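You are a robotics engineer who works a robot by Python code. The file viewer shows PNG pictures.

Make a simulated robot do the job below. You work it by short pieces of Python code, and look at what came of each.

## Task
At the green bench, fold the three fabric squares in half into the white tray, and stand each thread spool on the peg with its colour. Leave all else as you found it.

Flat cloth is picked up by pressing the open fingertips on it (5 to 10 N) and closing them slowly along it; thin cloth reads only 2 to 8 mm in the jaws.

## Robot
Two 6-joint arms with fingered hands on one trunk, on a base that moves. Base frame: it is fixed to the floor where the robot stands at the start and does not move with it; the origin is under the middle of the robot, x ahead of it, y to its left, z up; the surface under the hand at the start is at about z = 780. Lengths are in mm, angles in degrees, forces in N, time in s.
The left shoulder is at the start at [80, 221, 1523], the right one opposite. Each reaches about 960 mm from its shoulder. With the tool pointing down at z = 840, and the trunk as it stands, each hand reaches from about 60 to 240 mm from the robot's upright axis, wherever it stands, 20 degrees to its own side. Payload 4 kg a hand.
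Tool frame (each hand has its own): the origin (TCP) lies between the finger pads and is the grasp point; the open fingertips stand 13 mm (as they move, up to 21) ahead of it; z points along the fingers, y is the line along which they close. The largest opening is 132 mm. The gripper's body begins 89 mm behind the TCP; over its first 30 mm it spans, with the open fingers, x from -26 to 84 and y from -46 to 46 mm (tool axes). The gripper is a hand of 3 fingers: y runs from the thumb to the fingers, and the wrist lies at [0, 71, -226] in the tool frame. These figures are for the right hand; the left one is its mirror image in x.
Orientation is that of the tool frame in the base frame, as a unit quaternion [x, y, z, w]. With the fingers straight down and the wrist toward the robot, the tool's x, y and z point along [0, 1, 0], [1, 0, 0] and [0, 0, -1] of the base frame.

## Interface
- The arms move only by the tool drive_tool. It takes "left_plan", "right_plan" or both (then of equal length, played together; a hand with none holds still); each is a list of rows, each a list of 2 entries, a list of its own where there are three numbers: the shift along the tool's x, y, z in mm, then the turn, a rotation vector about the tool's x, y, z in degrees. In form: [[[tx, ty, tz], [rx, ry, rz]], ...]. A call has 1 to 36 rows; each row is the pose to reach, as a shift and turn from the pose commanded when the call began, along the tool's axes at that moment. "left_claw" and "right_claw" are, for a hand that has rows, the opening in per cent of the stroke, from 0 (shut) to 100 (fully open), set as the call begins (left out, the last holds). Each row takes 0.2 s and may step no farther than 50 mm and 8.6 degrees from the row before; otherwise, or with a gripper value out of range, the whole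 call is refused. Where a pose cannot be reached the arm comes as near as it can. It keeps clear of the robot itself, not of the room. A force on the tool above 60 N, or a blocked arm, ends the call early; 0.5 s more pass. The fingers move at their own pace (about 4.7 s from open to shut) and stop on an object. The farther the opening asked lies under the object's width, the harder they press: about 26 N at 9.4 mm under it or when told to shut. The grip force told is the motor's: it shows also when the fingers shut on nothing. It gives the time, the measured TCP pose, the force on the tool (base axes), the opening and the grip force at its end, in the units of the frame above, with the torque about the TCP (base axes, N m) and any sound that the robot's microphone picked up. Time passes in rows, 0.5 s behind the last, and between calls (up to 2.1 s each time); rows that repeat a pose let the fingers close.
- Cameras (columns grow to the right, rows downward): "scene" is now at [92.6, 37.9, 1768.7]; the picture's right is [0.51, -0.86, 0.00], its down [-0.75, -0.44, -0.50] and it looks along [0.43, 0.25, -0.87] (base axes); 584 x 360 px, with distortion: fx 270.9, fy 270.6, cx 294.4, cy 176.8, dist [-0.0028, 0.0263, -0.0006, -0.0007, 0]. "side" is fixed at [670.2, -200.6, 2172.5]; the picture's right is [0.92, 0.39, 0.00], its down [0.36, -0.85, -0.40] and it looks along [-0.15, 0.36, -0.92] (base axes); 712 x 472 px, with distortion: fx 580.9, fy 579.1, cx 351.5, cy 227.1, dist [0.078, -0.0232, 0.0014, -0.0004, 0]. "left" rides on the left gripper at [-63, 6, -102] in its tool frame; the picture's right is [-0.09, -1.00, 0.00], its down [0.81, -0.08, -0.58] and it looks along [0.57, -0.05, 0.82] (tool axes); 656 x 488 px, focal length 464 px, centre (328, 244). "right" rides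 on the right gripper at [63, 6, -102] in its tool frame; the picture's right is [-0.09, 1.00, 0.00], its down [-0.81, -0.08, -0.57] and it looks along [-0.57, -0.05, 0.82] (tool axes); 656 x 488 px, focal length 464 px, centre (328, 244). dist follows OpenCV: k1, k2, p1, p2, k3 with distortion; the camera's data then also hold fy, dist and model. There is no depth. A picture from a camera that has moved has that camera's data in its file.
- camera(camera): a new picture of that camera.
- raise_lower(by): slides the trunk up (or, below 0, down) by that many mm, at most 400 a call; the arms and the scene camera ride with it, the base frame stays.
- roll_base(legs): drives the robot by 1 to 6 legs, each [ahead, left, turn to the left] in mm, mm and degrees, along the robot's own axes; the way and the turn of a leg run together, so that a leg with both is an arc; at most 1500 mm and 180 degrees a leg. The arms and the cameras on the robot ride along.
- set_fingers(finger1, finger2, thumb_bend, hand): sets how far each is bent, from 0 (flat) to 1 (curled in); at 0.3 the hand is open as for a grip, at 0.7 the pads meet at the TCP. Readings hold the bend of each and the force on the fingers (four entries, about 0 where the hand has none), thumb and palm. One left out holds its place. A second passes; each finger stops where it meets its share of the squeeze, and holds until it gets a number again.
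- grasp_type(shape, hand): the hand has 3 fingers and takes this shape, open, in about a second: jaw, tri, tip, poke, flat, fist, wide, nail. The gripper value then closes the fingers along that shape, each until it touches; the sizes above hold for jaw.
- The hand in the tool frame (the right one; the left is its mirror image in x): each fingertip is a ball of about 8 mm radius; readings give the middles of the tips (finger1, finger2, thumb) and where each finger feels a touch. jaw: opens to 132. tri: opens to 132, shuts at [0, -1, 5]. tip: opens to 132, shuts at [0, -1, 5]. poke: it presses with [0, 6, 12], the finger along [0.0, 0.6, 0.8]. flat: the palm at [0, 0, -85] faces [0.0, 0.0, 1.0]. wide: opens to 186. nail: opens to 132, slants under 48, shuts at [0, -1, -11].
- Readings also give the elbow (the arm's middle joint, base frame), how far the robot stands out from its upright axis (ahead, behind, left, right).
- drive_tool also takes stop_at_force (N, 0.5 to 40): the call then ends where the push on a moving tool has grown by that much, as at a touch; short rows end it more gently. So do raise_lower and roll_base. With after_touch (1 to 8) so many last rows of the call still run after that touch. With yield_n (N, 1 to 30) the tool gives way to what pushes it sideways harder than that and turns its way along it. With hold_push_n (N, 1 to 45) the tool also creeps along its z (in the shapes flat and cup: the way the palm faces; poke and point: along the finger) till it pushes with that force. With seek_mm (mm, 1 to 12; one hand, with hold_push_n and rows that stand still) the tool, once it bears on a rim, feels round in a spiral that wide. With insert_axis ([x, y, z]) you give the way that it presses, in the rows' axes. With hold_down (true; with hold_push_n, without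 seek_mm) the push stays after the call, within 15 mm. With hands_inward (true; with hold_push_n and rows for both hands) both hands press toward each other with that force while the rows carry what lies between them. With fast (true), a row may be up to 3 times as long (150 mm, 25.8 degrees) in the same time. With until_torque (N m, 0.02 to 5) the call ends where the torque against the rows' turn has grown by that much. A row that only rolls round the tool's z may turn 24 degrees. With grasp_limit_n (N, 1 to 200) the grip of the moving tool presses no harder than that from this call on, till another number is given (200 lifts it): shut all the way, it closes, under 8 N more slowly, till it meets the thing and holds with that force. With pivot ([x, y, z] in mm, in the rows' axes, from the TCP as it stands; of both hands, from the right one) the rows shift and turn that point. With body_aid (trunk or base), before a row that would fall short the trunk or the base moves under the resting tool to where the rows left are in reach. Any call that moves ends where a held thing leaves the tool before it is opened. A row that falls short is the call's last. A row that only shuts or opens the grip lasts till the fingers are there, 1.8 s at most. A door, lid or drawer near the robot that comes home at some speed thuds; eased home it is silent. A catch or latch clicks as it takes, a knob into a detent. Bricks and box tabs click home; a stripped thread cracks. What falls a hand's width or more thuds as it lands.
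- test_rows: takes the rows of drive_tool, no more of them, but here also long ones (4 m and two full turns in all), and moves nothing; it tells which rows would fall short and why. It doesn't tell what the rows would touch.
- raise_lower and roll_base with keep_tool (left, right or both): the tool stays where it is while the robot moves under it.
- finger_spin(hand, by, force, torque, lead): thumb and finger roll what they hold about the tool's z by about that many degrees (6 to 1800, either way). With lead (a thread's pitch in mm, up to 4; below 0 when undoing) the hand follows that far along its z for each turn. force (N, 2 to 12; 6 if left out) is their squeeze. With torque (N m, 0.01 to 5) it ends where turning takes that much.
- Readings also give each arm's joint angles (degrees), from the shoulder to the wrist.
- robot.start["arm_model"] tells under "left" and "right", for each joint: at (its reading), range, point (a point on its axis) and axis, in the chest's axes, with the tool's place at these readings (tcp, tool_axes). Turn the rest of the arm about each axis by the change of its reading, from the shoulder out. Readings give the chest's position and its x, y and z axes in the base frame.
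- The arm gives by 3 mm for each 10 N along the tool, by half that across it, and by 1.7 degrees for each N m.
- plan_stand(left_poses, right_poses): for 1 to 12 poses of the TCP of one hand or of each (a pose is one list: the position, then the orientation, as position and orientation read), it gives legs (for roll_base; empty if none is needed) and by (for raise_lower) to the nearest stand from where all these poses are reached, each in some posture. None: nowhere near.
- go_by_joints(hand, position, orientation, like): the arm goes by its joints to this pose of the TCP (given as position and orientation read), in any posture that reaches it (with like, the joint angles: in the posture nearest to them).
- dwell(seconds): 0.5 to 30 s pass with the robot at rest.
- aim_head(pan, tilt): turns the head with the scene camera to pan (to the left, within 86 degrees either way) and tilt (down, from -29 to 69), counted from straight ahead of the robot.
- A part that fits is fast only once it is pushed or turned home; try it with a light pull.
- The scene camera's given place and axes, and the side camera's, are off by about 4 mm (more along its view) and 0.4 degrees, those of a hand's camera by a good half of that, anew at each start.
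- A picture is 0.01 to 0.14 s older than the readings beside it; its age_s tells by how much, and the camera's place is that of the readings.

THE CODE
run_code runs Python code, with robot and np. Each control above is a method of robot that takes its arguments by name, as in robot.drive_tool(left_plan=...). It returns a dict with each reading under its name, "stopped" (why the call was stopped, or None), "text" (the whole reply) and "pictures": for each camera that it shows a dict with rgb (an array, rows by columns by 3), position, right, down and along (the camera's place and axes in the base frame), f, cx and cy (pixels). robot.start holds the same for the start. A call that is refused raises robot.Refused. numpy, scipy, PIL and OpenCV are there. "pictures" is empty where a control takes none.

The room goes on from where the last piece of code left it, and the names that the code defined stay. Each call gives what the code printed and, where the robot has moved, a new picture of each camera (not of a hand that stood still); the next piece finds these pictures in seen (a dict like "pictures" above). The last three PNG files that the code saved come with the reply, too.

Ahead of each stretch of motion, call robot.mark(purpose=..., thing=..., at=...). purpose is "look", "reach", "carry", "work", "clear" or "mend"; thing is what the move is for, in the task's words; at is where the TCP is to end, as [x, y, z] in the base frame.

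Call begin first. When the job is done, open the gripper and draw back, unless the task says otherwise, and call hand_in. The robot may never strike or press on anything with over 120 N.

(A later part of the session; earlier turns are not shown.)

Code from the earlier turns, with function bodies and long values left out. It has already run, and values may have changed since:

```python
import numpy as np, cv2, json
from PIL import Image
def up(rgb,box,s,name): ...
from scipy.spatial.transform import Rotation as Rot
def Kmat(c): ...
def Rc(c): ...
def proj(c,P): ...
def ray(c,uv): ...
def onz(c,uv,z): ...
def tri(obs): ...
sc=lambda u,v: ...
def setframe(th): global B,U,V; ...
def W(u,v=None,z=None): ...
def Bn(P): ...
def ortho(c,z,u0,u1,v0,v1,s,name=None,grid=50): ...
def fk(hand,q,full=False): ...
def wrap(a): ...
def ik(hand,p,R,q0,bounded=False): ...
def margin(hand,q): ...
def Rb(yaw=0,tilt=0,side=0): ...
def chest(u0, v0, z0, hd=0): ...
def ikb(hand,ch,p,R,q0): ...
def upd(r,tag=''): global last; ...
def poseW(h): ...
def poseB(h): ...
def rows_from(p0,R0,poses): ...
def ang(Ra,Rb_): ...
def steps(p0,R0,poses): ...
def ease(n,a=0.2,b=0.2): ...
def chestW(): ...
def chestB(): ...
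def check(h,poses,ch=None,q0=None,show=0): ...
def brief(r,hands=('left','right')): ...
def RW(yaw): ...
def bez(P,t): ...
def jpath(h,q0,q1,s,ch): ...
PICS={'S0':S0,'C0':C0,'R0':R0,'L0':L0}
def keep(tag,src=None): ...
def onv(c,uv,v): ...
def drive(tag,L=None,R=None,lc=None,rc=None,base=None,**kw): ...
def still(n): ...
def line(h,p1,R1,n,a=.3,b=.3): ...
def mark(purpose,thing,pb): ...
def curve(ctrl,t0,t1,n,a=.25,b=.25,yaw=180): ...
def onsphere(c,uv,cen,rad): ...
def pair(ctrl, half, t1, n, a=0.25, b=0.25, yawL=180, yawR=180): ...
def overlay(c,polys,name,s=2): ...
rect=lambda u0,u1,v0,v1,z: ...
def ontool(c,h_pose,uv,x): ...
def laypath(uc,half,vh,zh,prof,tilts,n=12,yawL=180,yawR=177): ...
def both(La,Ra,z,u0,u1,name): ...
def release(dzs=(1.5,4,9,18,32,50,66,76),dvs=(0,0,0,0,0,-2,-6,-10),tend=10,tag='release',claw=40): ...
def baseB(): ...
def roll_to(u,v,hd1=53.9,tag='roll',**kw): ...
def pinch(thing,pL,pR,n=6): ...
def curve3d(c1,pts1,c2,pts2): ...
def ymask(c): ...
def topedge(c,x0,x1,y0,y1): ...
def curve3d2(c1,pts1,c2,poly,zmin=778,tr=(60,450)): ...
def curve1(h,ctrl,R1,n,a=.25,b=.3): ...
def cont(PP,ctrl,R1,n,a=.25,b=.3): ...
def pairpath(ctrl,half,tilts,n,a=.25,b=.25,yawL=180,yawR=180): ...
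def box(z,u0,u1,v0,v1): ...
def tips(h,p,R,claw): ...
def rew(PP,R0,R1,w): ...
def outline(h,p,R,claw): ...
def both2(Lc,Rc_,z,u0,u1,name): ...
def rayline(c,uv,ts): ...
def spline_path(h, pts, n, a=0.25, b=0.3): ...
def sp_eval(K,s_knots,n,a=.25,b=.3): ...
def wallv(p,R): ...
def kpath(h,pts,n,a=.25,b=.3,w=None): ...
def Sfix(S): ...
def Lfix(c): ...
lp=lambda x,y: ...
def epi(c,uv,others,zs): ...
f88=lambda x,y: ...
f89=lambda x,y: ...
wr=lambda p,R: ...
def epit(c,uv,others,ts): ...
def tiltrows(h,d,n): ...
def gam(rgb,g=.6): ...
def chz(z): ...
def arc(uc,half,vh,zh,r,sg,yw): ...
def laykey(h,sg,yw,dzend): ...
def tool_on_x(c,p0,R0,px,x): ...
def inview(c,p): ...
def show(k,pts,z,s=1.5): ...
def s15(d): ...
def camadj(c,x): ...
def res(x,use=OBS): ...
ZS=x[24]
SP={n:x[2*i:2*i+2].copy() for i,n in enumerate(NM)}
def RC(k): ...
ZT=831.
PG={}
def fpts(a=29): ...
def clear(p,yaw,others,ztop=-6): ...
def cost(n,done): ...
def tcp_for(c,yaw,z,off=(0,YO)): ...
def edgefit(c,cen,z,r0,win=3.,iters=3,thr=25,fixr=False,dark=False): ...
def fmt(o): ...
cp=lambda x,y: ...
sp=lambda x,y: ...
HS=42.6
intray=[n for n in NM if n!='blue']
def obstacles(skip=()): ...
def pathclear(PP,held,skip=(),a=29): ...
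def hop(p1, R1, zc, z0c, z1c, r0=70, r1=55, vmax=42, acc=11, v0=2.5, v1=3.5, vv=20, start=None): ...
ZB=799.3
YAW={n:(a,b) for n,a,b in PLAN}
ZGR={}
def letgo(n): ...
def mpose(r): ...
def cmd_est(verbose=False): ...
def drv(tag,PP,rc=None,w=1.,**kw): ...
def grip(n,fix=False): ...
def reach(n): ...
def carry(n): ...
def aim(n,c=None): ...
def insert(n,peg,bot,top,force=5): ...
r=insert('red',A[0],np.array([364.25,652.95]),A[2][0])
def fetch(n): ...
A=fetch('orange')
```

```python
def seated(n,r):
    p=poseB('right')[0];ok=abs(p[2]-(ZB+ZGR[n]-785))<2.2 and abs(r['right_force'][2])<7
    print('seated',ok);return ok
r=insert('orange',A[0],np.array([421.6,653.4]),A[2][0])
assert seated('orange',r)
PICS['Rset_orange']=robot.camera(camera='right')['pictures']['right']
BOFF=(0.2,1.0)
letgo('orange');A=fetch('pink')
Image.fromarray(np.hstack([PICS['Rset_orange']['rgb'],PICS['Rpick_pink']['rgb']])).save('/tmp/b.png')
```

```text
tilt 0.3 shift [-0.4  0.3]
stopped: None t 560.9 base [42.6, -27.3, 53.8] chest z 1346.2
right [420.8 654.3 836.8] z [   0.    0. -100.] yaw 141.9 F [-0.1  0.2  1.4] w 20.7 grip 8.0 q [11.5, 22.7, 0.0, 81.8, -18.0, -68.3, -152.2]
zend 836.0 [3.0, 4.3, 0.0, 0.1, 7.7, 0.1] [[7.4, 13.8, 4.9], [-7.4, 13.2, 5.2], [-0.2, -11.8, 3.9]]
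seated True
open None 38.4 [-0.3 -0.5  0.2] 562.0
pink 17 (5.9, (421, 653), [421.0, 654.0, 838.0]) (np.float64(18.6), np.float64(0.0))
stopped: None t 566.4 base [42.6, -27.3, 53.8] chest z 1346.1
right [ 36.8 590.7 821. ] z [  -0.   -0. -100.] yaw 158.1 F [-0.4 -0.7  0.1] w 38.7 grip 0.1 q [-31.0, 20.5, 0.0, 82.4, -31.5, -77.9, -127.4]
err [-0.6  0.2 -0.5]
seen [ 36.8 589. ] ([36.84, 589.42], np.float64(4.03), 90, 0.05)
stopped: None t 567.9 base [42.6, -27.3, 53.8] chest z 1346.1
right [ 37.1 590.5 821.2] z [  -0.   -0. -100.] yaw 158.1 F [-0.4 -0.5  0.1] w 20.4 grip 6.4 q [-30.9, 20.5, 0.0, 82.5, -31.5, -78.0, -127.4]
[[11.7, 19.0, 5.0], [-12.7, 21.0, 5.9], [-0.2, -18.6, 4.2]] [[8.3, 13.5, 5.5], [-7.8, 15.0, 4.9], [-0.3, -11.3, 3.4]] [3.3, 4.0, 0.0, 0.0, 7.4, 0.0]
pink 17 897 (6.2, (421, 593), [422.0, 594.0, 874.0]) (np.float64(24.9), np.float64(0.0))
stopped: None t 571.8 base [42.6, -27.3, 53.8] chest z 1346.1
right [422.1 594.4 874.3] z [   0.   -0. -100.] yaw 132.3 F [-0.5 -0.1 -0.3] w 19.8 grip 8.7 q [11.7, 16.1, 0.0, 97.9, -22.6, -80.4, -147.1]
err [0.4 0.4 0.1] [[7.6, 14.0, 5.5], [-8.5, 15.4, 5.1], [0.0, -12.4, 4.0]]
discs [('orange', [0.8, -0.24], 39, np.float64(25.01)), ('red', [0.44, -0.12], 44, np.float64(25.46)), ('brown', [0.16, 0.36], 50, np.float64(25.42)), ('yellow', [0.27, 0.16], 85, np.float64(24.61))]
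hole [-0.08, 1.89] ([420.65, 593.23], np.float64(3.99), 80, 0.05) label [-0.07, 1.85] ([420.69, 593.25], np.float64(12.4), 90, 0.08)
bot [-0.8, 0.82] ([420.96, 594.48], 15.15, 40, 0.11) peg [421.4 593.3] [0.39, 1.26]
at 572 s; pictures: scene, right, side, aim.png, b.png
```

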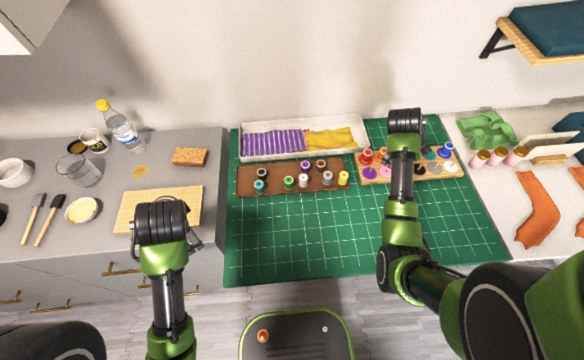

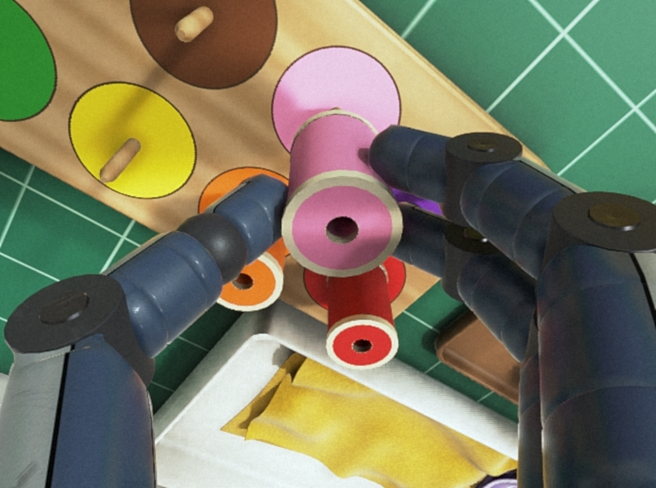

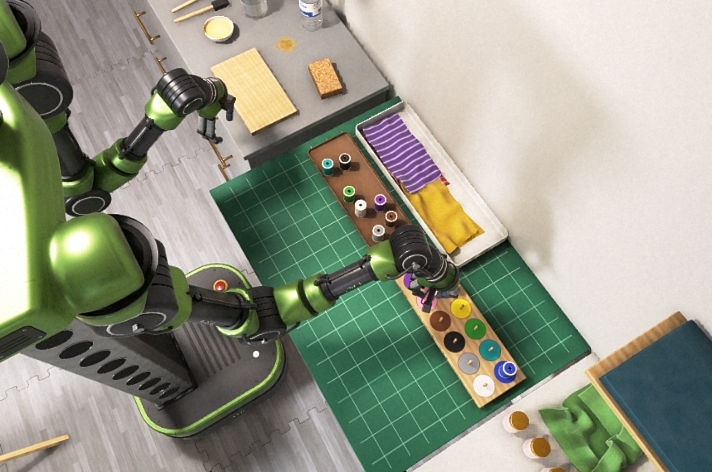

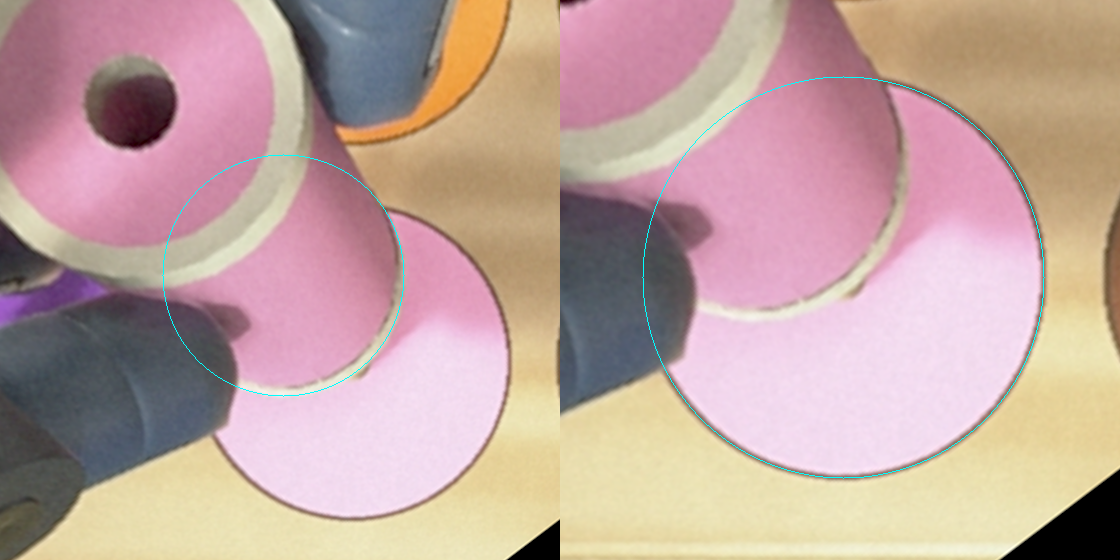

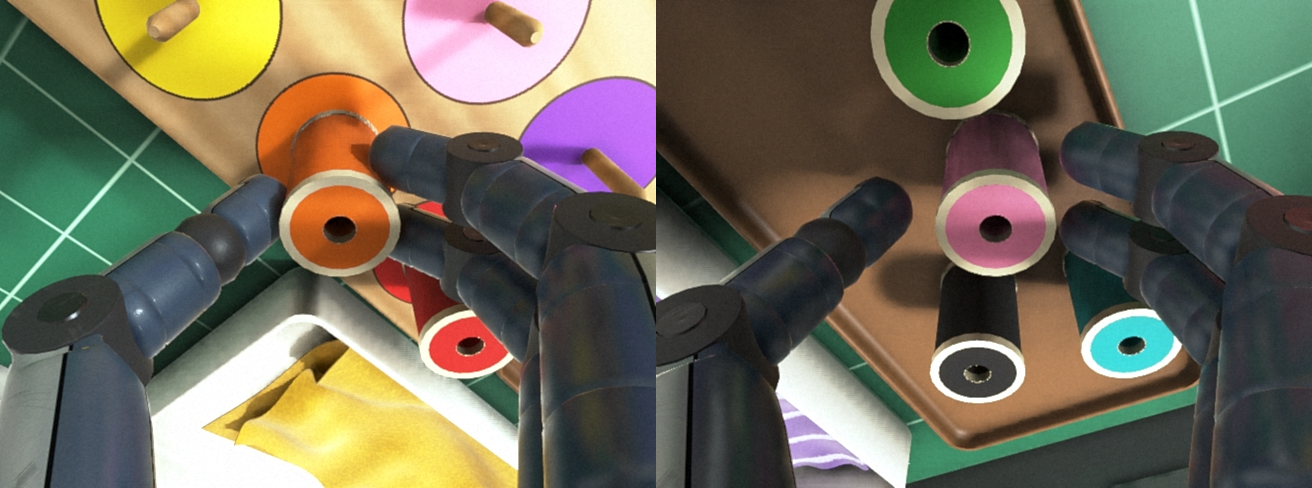

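```python
def step(n,bot,nxt):
    global A
    r=insert(n,A[0],np.array(bot,float),A[2][0])
    assert seated(n,r)
    PICS['Rset_'+n]=robot.camera(camera='right')['pictures']['right']
    letgo(n)
    if nxt:
        A=fetch(nxt)
        Image.fromarray(np.hstack([PICS['Rset_'+n]['rgb'],PICS['Rpick_'+nxt]['rgb']])).save('/tmp/b.png')
step('pink',A[1],'teal')
```

```text
tilt 1.3 shift [-0.1 -0.3]
stopped: None t 574.0 base [42.6, -27.3, 53.8] chest z 1346.2
right [422.9 593.7 836.6] z [   0.   -0. -100.] yaw 132.3 F [0.4 0.  1.3] w 19.8 grip 8.4 q [11.8, 14.6, 0.0, 93.6, -23.1, -74.9, -144.9]
zend 835.5 [3.9, 4.3, 0.1, 0.0, 8.4, 0.1] [[7.9, 13.9, 5.5], [-8.5, 14.9, 4.5], [-0.8, -11.9, 3.9]]
seated True
open None 39.9 [ 0.1 -0.4  0.1] 575.2
teal 18 (6.3, (421, 593), [422.0, 593.0, 837.0]) (np.float64(8.9), np.float64(0.0))
stopped: None t 579.2 base [42.6, -27.3, 53.8] chest z 1346.1
right [-19.2 571.5 821.6] z [   0.   -0. -100.] yaw 121.2 F [ 0.2 -0.1  0. ] w 39.9 grip 0.0 q [-38.3, 30.8, 0.0, 66.3, -40.4, -100.0, -89.2]
err [-0.8 -0.4  0.1]
seen [-19.8 571.1] ([-20.18, 570.58], np.float64(3.92), 90, 0.04)
stopped: None t 580.9 base [42.6, -27.3, 53.8] chest z 1346.1
right [-19.  571.4 821.7] z [   0.   -0. -100.] yaw 121.2 F [-0.  -0.3  0.4] w 21.6 grip 7.2 q [-38.3, 30.8, 0.0, 66.3, -40.4, -100.1, -89.2]
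[[12.3, 17.5, 5.4], [-11.9, 17.2, 5.2], [0.0, -20.4, 3.9]] [[8.2, 11.6, 4.9], [-8.3, 12.1, 4.9], [0.1, -14.1, 3.6]] [2.1, 3.3, 0.1, 0.1, 5.6, 0.0]
teal 23 897 (6.7, (595, 653), [596.0, 654.0, 875.0]) (np.float64(8.1), np.float64(0.0))
stopped: None t 586.6 base [42.6, -27.3, 53.8] chest z 1346.1
right [595.6 652.9 874.6] z [   0.    0. -100.] yaw 129.8 F [-0.  -0.3 -0.5] w 22.5 grip 9.8 q [27.2, 34.3, 0.0, 69.4, -15.8, -66.7, -155.7]
err [-0.2 -0.7 -0.1] [[7.9, 10.7, 4.8], [-8.0, 11.9, 4.8], [0.3, -14.0, 4.6]]
discs [('black', [0.03, -0.22], 74, np.float64(25.41)), ('teal', [0.12, -0.18], 66, np.float64(25.48))]
hole [0.64, -0.75] ([596.57, 652.87], np.float64(4.1), 73, 0.11) label [0.88, -0.67] ([596.66, 652.63], np.float64(12.37), 90, 0.08)
bot [1.8, -1.4] ([597.82, 652.4], 15.15, 34, 0.28) peg [595.2 652.6] [-0.01, 0.5]
at 587 s; pictures: scene, right, side, aim.png, b.png
```

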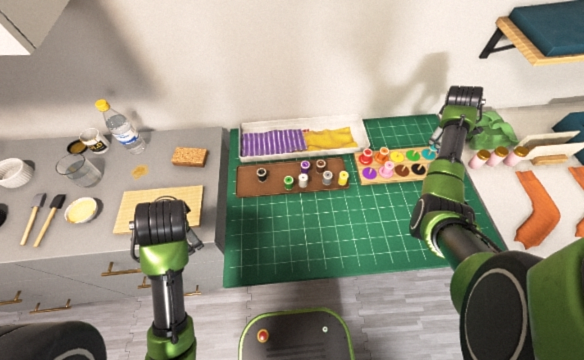

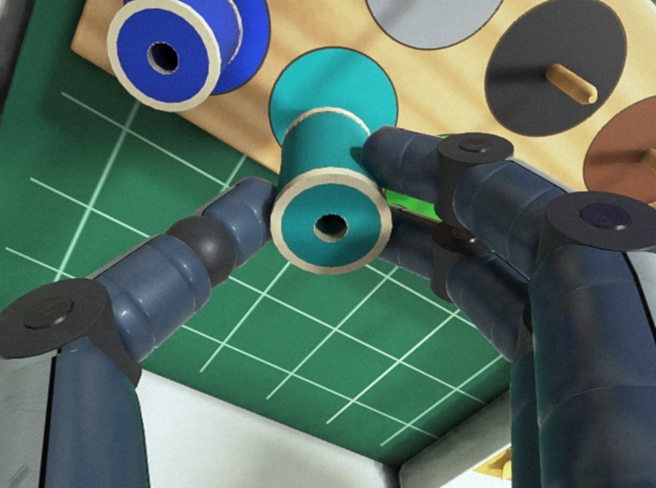

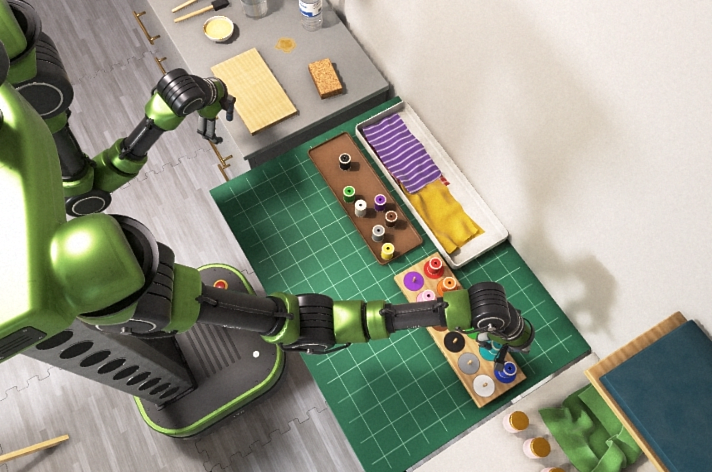

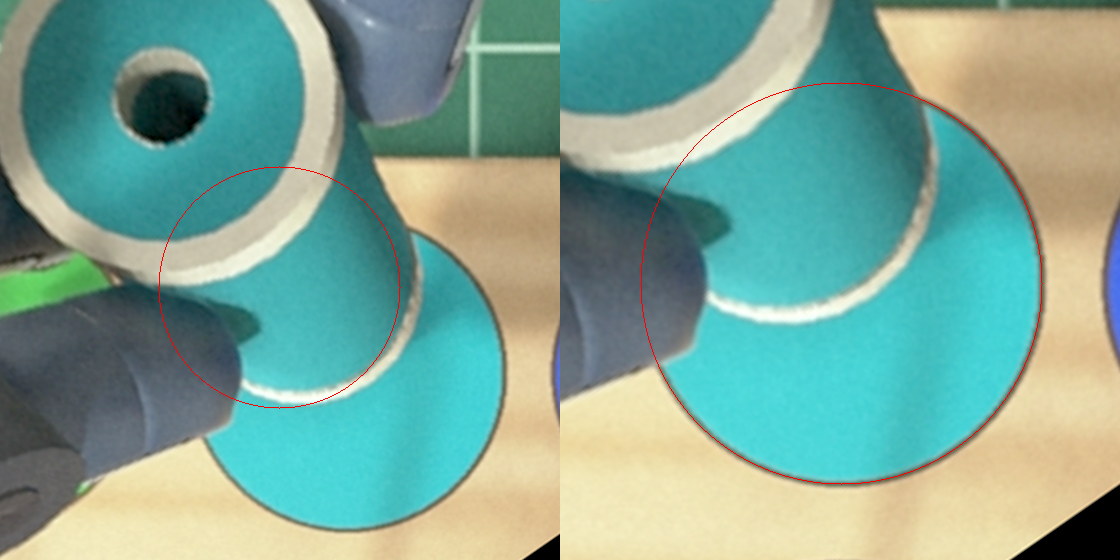

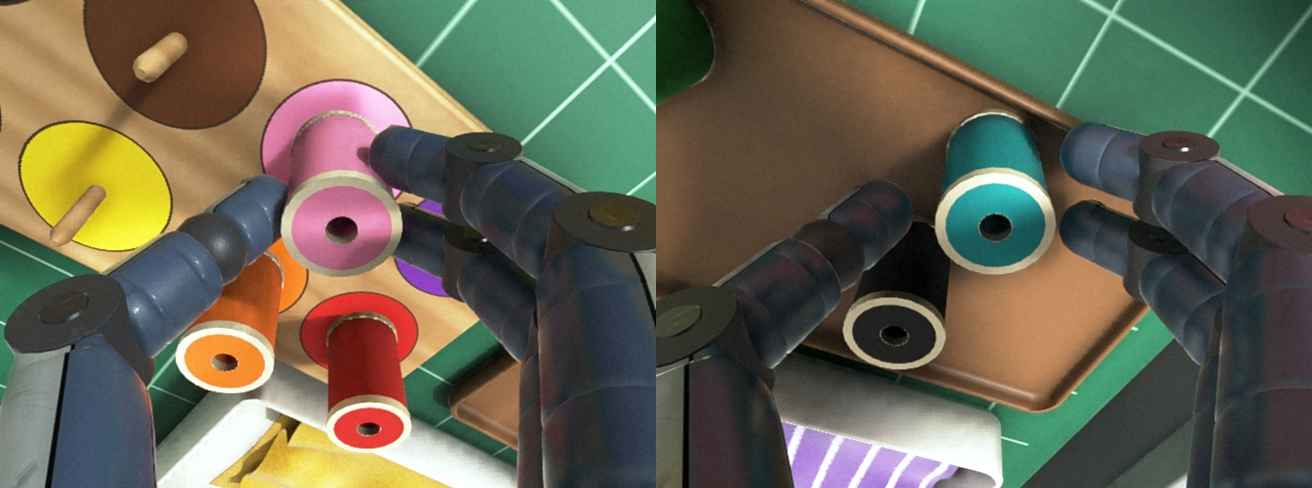

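```python
step('teal',(597.85,652.45),'green')
```

```text
tilt 1.8 shift [-2.7  0.1]
stopped: None t 588.8 base [42.6, -27.3, 53.8] chest z 1346.1
right [593.2 653.1 837. ] z [   0.    0. -100.] yaw 129.9 F [ 0.1 -0.4  1. ] w 22.5 grip 9.7 q [27.0, 33.6, 0.0, 64.3, -16.7, -61.2, -153.7]
zend 836.0 [3.6, 5.7, 0.0, 0.0, 9.6, 0.0] [[7.6, 11.2, 4.4], [-7.8, 12.0, 5.1], [-0.4, -15.6, 4.2]]
seated True
open None 40.5 [-0.4 -0.7  0.2] 590.0
green 20 (4.0, (595, 653), [593.0, 653.0, 846.0]) (np.float64(17.1), np.float64(0.0))
stopped: None t 595.2 base [42.6, -27.3, 53.8] chest z 1346.1
right [ 80.6 578.7 820.9] z [   0.    0. -100.] yaw 145.1 F [ 0.2 -0.5 -0.2] w 40.5 grip 0.1 q [-28.3, 17.7, 0.0, 86.5, -35.2, -84.6, -119.5]
err [-0.1 -0.6 -0.6]
seen [ 79.8 578. ] ([79.56, 578.13], np.float64(3.91), 89, 0.07)
stopped: None t 596.9 base [42.6, -27.3, 53.8] chest z 1346.1
right [ 80.7 578.8 821. ] z [   0.    0. -100.] yaw 145.1 F [ 0.  -0.4  0. ] w 22.2 grip 7.7 q [-28.3, 17.7, 0.0, 86.5, -35.2, -84.6, -119.5]
[[12.2, 18.4, 5.0], [-12.1, 20.9, 5.0], [-0.5, -19.9, 3.9]] [[9.1, 13.1, 5.3], [-8.7, 15.3, 5.4], [-0.4, -11.9, 4.1]] [2.7, 3.4, 0.1, 0.1, 6.1, 0.0]
green 20 905 (6.0, (537, 653), [538.0, 654.0, 874.0]) (np.float64(20.1), np.float64(0.0))
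stopped: None t 602.3 base [42.6, -27.3, 53.8] chest z 1346.1
right [537.6 653.8 873.6] z [  -0.   -0. -100.] yaw 130.0 F [ 0.2  0.2 -0.3] w 23.4 grip 10.1 q [22.0, 30.4, 0.0, 75.9, -18.4, -70.8, -151.5]
err [-0.1  0.  -0.4] [[8.3, 13.1, 4.5], [-8.8, 15.7, 5.8], [-1.0, -12.1, 3.6]]
discs [('black', [0.13, 0.14], 32, np.float64(25.47)), ('teal', [-0.16, 0.14], 29, np.float64(25.14)), ('green', [0.15, 0.08], 65, np.float64(25.47)), ('brown', [0.11, 0.06], 74, np.float64(25.42))]
hole [-1.02, 1.34] ([535.93, 653.72], np.float64(4.07), 69, 0.11) label [-0.81, 1.37] ([536.04, 653.54], np.float64(12.37), 90, 0.09)
bot [0.18, 0.55] ([537.31, 653.31], 15.15, 42, 0.33) peg [537.2 653. ] [0.32, 0.78]
at 602 s; pictures: scene, right, side, aim.png, b.png
```

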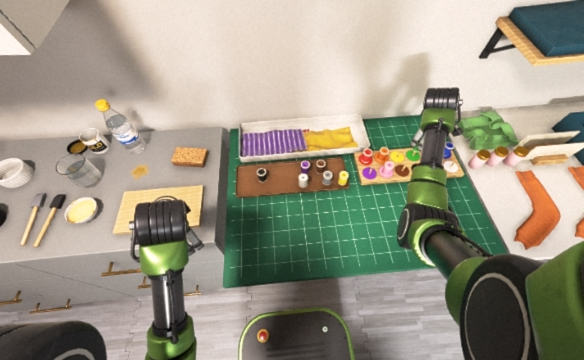

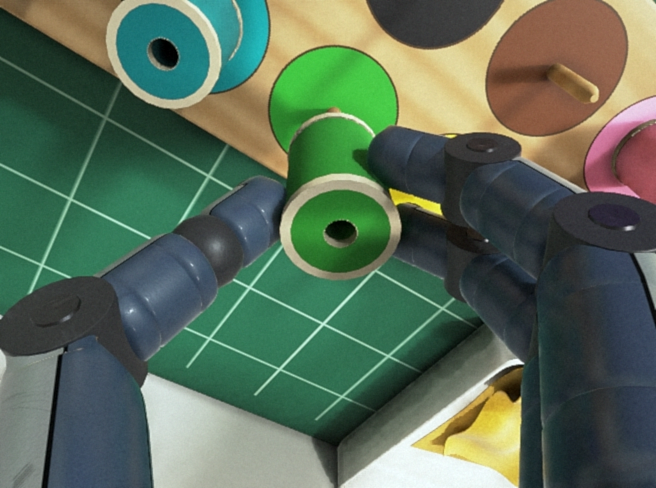

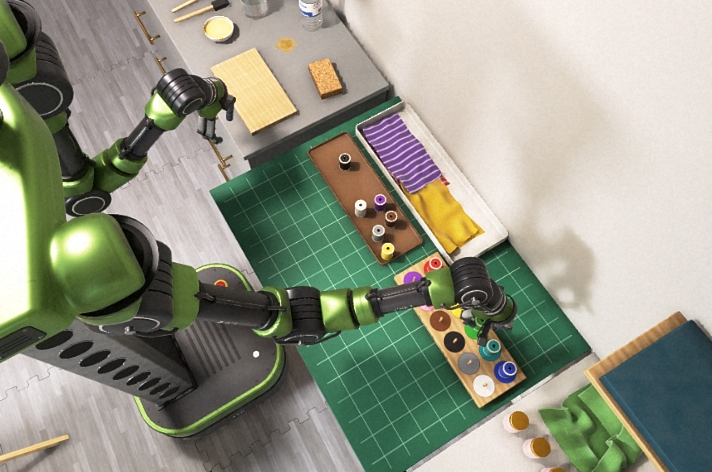

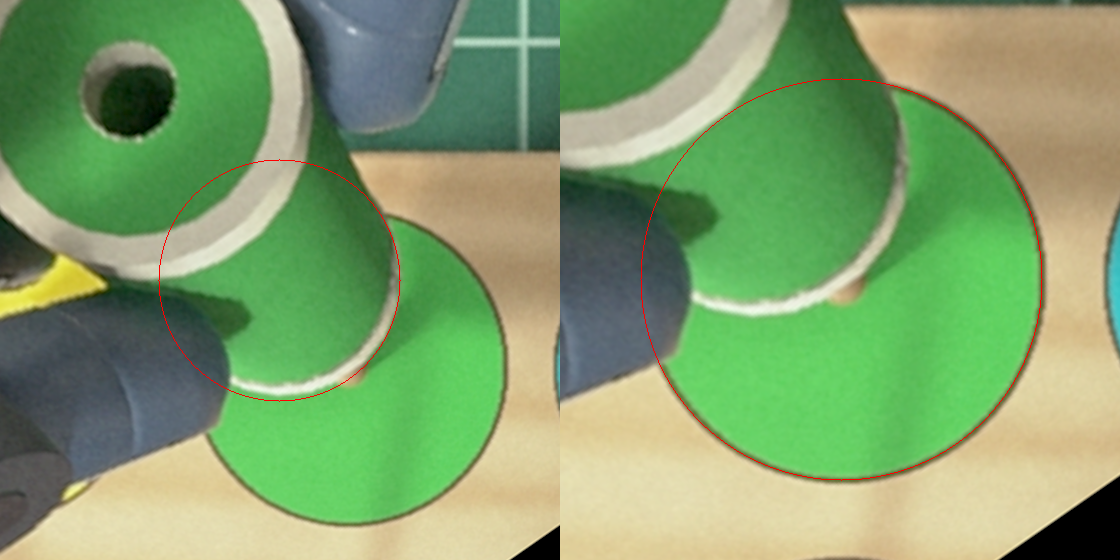

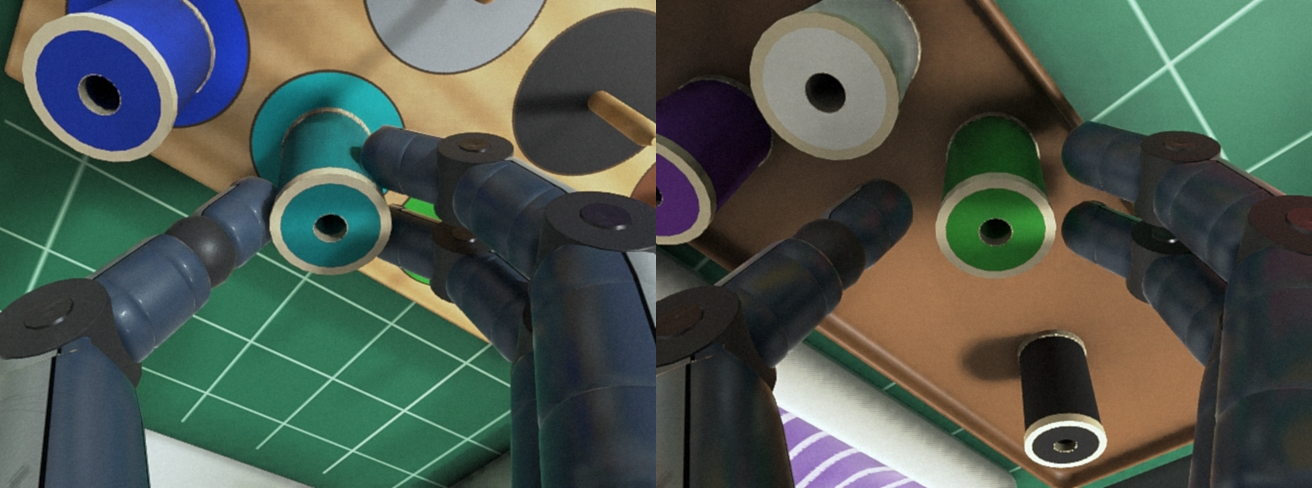

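```python
def carry(n):
    p1,R1=tcp_for(PG[n],YAW[n][1],ZGR[n]-785+ZT+7,BOFF)
    for z0c,zc,r1 in((858,895,55),(864,897,50),(870,900,40),(874,905,35)):
        PP=hop(p1,R1,zc,z0c,p1[2],r1=r1);cl=pathclear(PP,True,skip=(n,))
        if cl[0]>8: break
    ck=check('right',PP)[:2];print(n,len(PP),zc,cl,ck)
    assert cl[0]>5 and ck[0]>3 and ck[1]<.5
    mark('carry',n+' thread spool',p1)
    r=drv('carry',PP);brief(r,['right']);print('err',np.round(poseB('right')[0]-p1,1),r.get('right_touch'))
    assert not r['stopped'] and 18<r['right_gripper_width']<26
    return r
step('green',(537.05,653.45),'white')
```

```text
tilt 1.6 shift [ 0.2 -0.4]
stopped: None t 604.5 base [42.6, -27.3, 53.8] chest z 1346.1
right [538.  652.8 836.5] z [  -0.   -0. -100.] yaw 130.0 F [-0.3 -0.2  0.1] w 23.4 grip 9.8 q [22.1, 29.5, 0.0, 71.1, -19.1, -65.4, -149.7]
zend 835.3 [4.7, 4.9, 0.0, 0.1, 9.3, 0.0] [[9.3, 11.9, 3.7], [-9.0, 15.5, 5.2], [-1.0, -13.0, 3.5]]
seated True
open None 40.2 [-0.1  0.3 -0.5] 605.6
white 17 (5.9, (537, 653), [538.0, 653.0, 838.0]) (np.float64(14.7), np.float64(0.0))
stopped: None t 610.2 base [42.6, -27.3, 53.8] chest z 1346.1
right [130.4 583.8 821.1] z [   0.    0. -100.] yaw 122.0 F [0.3 0.1 0. ] w 40.5 grip 0.1 q [-24.0, 19.1, 0.0, 84.4, -40.0, -95.0, -104.8]
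err [-0.1  0.2 -0.4]
seen [129.1 582.8] ([128.79, 582.4], np.float64(4.03), 90, 0.02)
stopped: None t 612.0 base [42.6, -27.3, 53.8] chest z 1346.1
right [130.4 583.9 821. ] z [   0.    0. -100.] yaw 122.0 F [ 0.1 -0.2  0.3] w 20.7 grip 8.3 q [-24.0, 19.2, 0.0, 84.3, -40.0, -95.0, -104.8]
[[12.0, 18.8, 4.4], [-12.9, 18.0, 6.3], [0.1, -20.5, 4.2]] [[8.1, 14.0, 5.0], [-7.6, 13.5, 5.2], [-0.5, -12.5, 4.4]] [3.2, 4.1, 0.0, 0.0, 7.3, 0.0]
white 21 895 (11.7, (142, 634), [130.0, 584.0, 822.0]) (np.float64(9.9), np.float64(0.0))
stopped: None t 617.3 base [42.6, -27.3, 53.8] chest z 1346.1
right [653.9 592.4 873.3] z [   0.    0. -100.] yaw 127.9 F [-0.1 -0.4 -0.3] w 21.3 grip 9.7 q [35.1, 30.5, 0.0, 75.5, -11.7, -67.4, -162.3]
err [ 0.1 -0.7 -0.7] [[8.5, 13.6, 5.6], [-8.5, 13.1, 5.0], [0.3, -13.3, 4.5]]
discs [('teal', [-0.04, 0.28], 35, np.float64(25.31)), ('white', [0.12, 0.21], 60, np.float64(24.79))]
hole [1.09, 0.58] ([654.11, 591.21], np.float64(4.08), 82, 0.04) label [1.15, 0.58] ([654.15, 591.16], np.float64(12.54), 90, 0.09)
bot [-0.46, -0.22] ([653.79, 592.93], 15.15, 36, 0.18) peg [653.2 592.6] [-0.54, 0.46]
at 617 s; pictures: scene, right, side, aim.png, b.png
```

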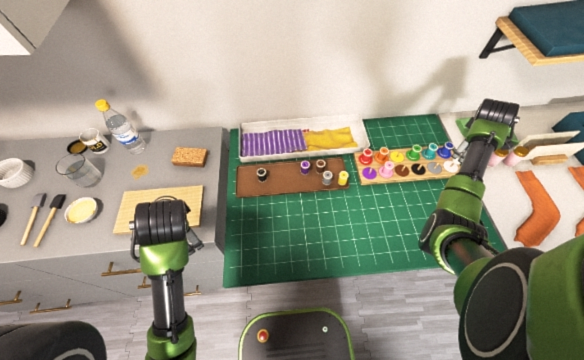

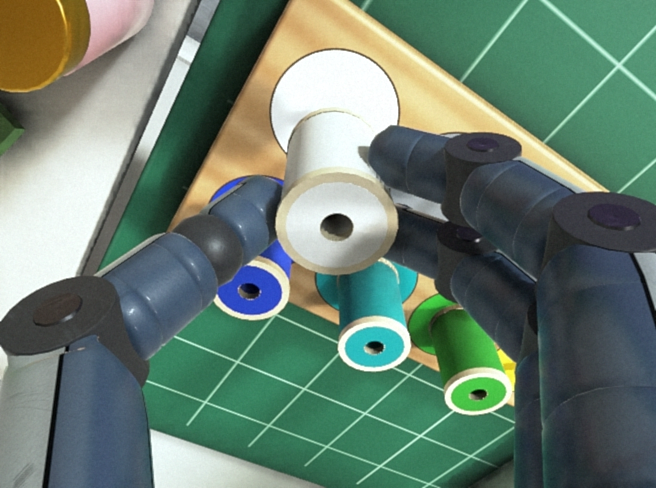

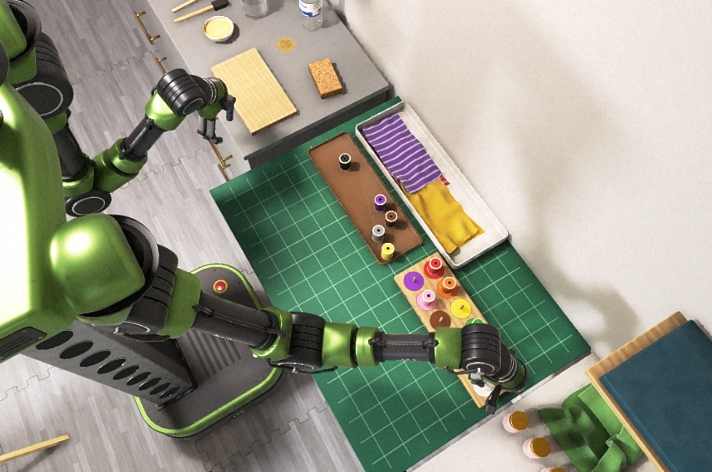

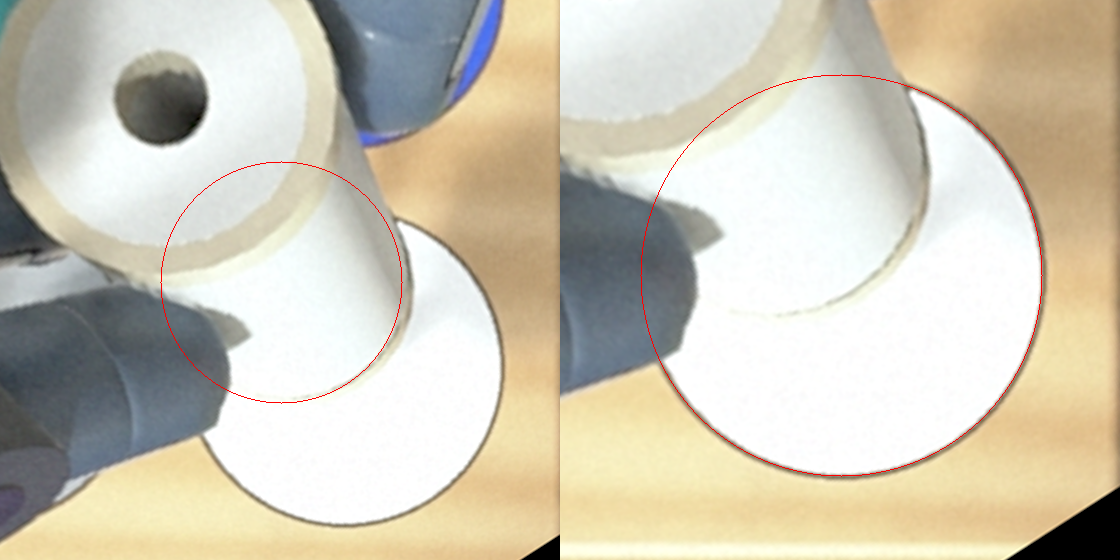

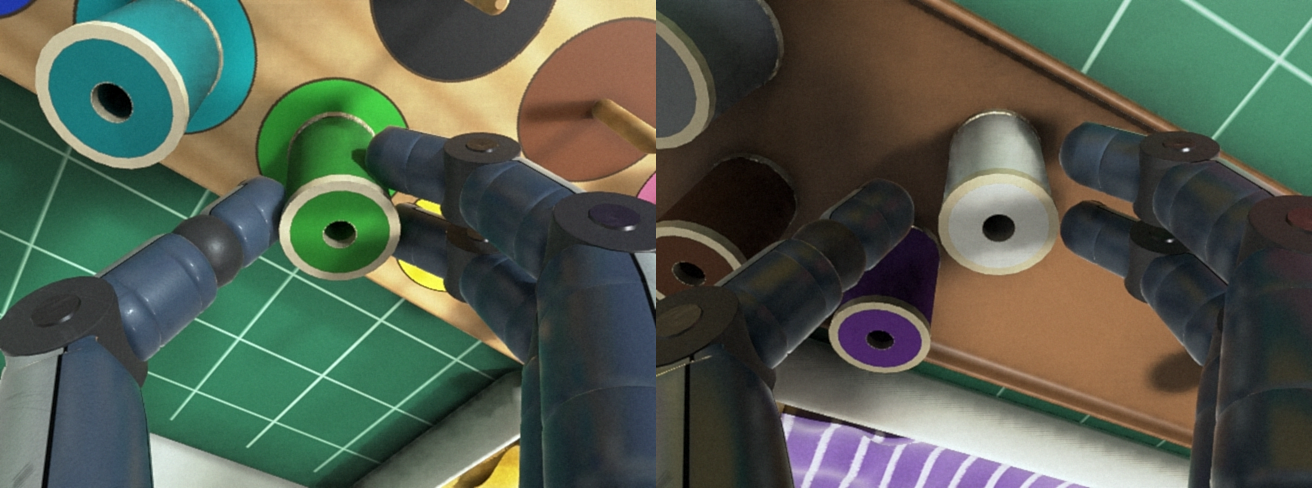

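```python
step('white',(654.5,591.85),'grey')
```

```text
tilt 1.0 shift [-1.3  0.7]
stopped: None t 619.5 base [42.6, -27.3, 53.8] chest z 1346.1
right [652.3 593.3 836.2] z [   0.    0. -100.] yaw 127.9 F [-0.1  0.1  0.6] w 21.3 grip 9.8 q [34.9, 29.8, 0.0, 70.5, -12.4, -61.9, -160.8]
zend 835.3 [4.5, 5.9, 0.1, 0.1, 10.2, 0.0] [[7.9, 14.0, 4.8], [-8.2, 12.8, 4.0], [0.3, -13.1, 4.4]]
seated True
open None 38.7 [-0.4 -0.1  0.1] 620.8
grey 18 (5.4, (653, 592), [652.0, 593.0, 846.0]) (np.float64(10.4), np.float64(0.0))
stopped: None t 625.2 base [42.6, -27.3, 53.8] chest z 1346.1
right [212.7 585.9 822. ] z [  -0.   -0. -100.] yaw 145.2 F [ 0.7 -0.2  0.3] w 38.7 grip 0.1 q [-12.9, 11.6, 0.0, 95.2, -28.9, -78.7, -133.8]
err [-1.1  0.   0.5]
seen [212.9 584.6] ([212.95, 584.67], np.float64(3.91), 88, 0.06)
stopped: None t 626.8 base [42.6, -27.3, 53.8] chest z 1346.1
right [213.9 585.6 821.5] z [   0.   -0. -100.] yaw 145.2 F [-0.4 -0.1 -0.2] w 22.2 grip 9.8 q [-12.7, 11.5, 0.0, 95.2, -28.8, -78.6, -133.9]
[[12.2, 18.2, 5.2], [-12.1, 21.2, 5.2], [0.1, -17.9, 4.3]] [[9.7, 13.7, 5.4], [-6.5, 15.3, 4.9], [-1.0, -12.0, 3.3]] [4.7, 4.8, 0.0, 0.0, 9.3, 0.0]
grey 17 895 (16.1, (421, 593), [397.0, 589.0, 895.0]) (np.float64(11.9), np.float64(0.0))
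stopped: None t 631.4 base [42.6, -27.3, 53.8] chest z 1346.1
right [595.4 592.9 874.9] z [   0.    0. -100.] yaw 130.1 F [ 0.4  0.  -0.5] w 22.2 grip 10.3 q [30.2, 25.5, 0.0, 83.9, -13.1, -71.3, -160.4]
err [-0.3 -0.5  0.4] [[8.9, 14.4, 5.3], [-7.1, 16.2, 4.8], [-1.7, -12.1, 4.3]]
discs [('teal', [0.72, -0.12], 40, np.float64(25.09)), ('green', [0.16, 0.1], 41, np.float64(25.41)), ('white', [0.12, 0.36], 32, np.float64(24.71)), ('grey', [0.14, 0.31], 44, np.float64(25.49)), ('blue', [0.17, 0.23], 63, np.float64(25.47))]
hole [-0.27, 2.41] ([593.4, 591.51], np.float64(3.88), 61, 0.07) label [-0.32, 2.26] ([593.49, 591.64], np.float64(12.39), 87, 0.13)
bot [1.16, 0.79] ([595.56, 591.45], 15.15, 31, 0.2) peg [595.3 592.8] [-0.01, 0.13]
at 631 s; pictures: scene, right, side, aim.png, b.png
```

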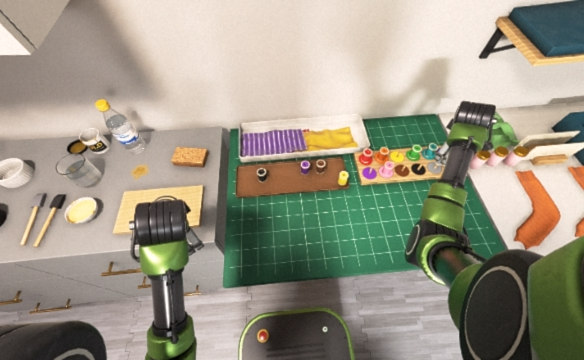

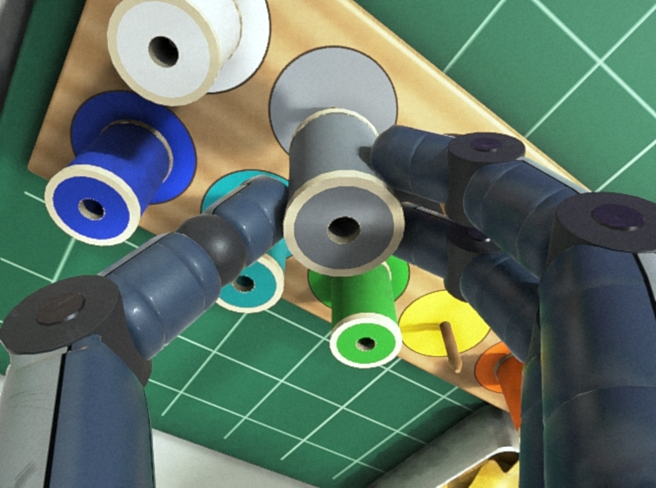

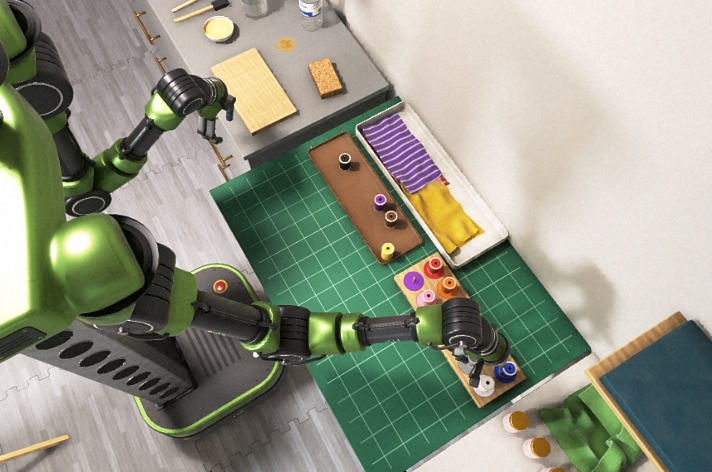

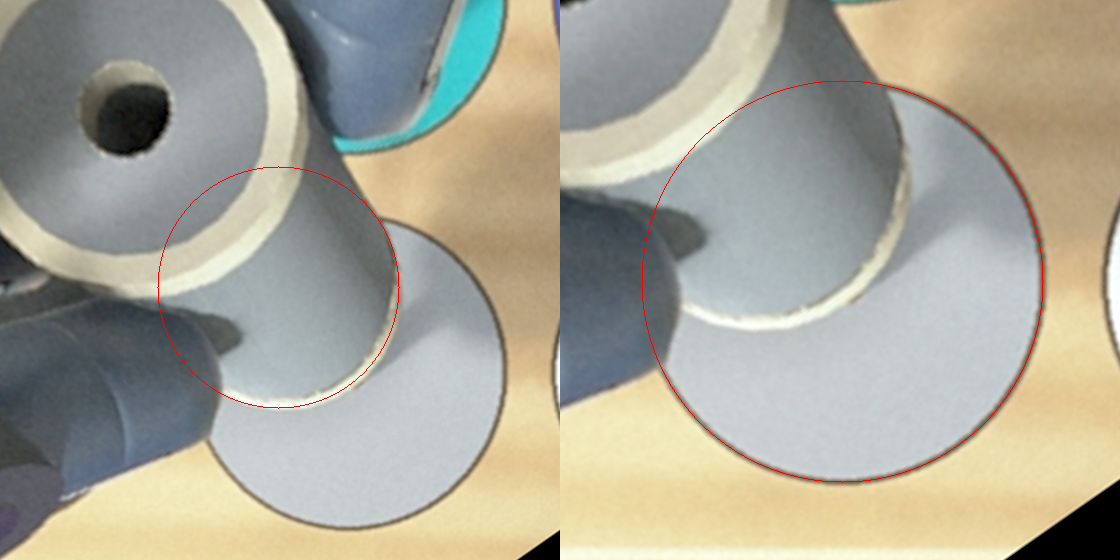

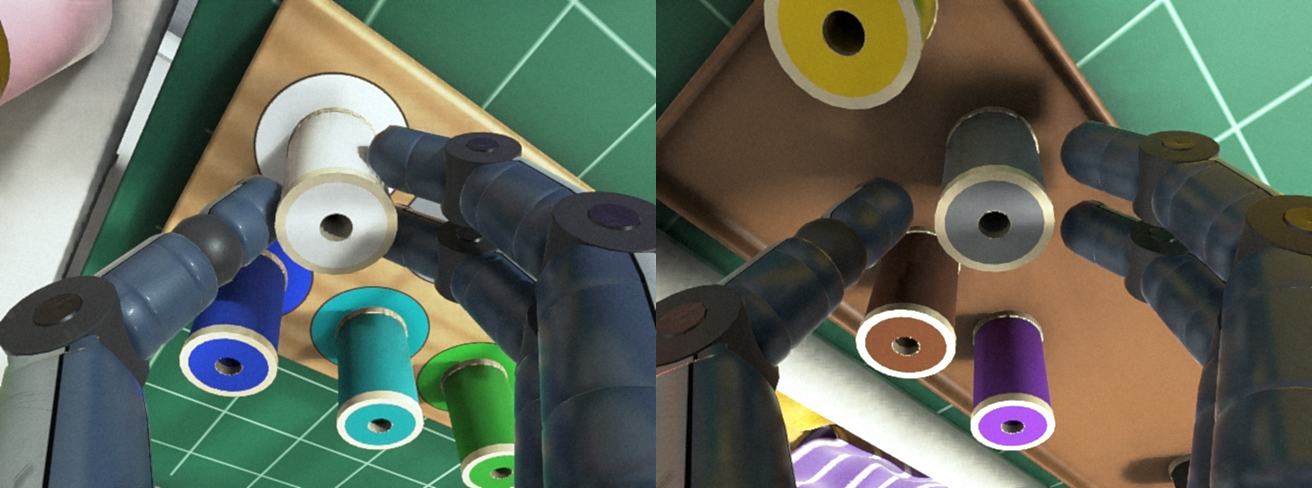

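```python
step('grey',(594.9,591.85),'black')
```

```text
tilt 2.1 shift [0.4 0.9]
stopped: None t 633.7 base [42.6, -27.3, 53.8] chest z 1346.2
right [596.9 594.3 836.8] z [  -3.   -1. -100.] yaw 130.1 F [-0.6 -0.8  1.3] w 21.6 grip 9.6 q [30.7, 25.5, 0.0, 77.7, -12.5, -66.3, -159.4]
zend 835.8 [5.6, 5.2, 0.0, 0.1, 10.3, 0.1] [[8.4, 13.0, 5.1], [-7.2, 15.6, 5.1], [-0.7, -12.5, 4.1]]
seated True
open None 39.3 [-0.5 -0.4  0.1] 634.8
black 22 (5.9, (595, 593), [597.0, 594.0, 845.0]) (np.float64(12.1), np.float64(0.0))
stopped: None t 640.6 base [42.6, -27.3, 53.8] chest z 1346.1
right [ -8.6 619.7 821.5] z [   0.   -0. -100.] yaw 140.0 F [-0.4 -0.3 -0.4] w 39.9 grip 0.1 q [-34.5, 32.7, 0.0, 63.2, -38.7, -84.7, -105.8]
err [0.4 0.2 0. ]
seen [-10.  618.3] ([-10.29, 618.79], np.float64(4.15), 74, 0.11)
stopped: None t 642.2 base [42.6, -27.3, 53.8] chest z 1346.1
right [ -8.6 619.7 821.6] z [   0.   -0. -100.] yaw 140.0 F [-0.4 -0.3 -0.2] w 22.2 grip 7.0 q [-34.5, 32.7, 0.0, 63.2, -38.7, -84.7, -105.8]
[[12.9, 19.2, 4.8], [-12.0, 20.7, 5.1], [-0.3, -18.7, 4.6]] [[8.3, 14.0, 5.4], [-7.8, 15.9, 4.5], [-0.8, -10.5, 3.9]] [3.1, 3.4, 0.0, 0.0, 6.5, 0.0]
black 21 895 (16.1, (421, 593), [391.0, 601.0, 895.0]) (np.float64(14.6), np.float64(0.0))
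stopped: None t 647.6 base [42.6, -27.3, 53.8] chest z 1346.1
right [537.6 593.6 874.4] z [   0.    0. -100.] yaw 132.3 F [-0.2 -0.3 -0.6] w 20.4 grip 6.8 q [24.7, 21.3, 0.0, 90.3, -15.3, -74.2, -157.8]
err [-0.1  0.  -0.2] [[7.5, 13.9, 5.1], [-7.9, 16.0, 5.0], [-0.5, -10.7, 3.8]]
discs [('black', [0.12, 0.3], 66, np.float64(25.42)), ('teal', [0.25, 0.24], 58, np.float64(25.48)), ('green', [0.28, 0.08], 38, np.float64(25.41)), ('yellow', [0.31, -0.1], 45, np.float64(24.61))]
hole [-0.74, 1.95] ([535.62, 592.85], np.float64(4.06), 82, 0.11) label [-0.39, 2.05] ([535.79, 592.52], np.float64(12.24), 90, 0.07)
bot [1.13, 1.97] ([536.86, 591.45], 15.15, 42, 0.34) peg [537.3 593. ] [0.25, 0.63]
at 648 s; pictures: scene, right, side, aim.png, b.png
```

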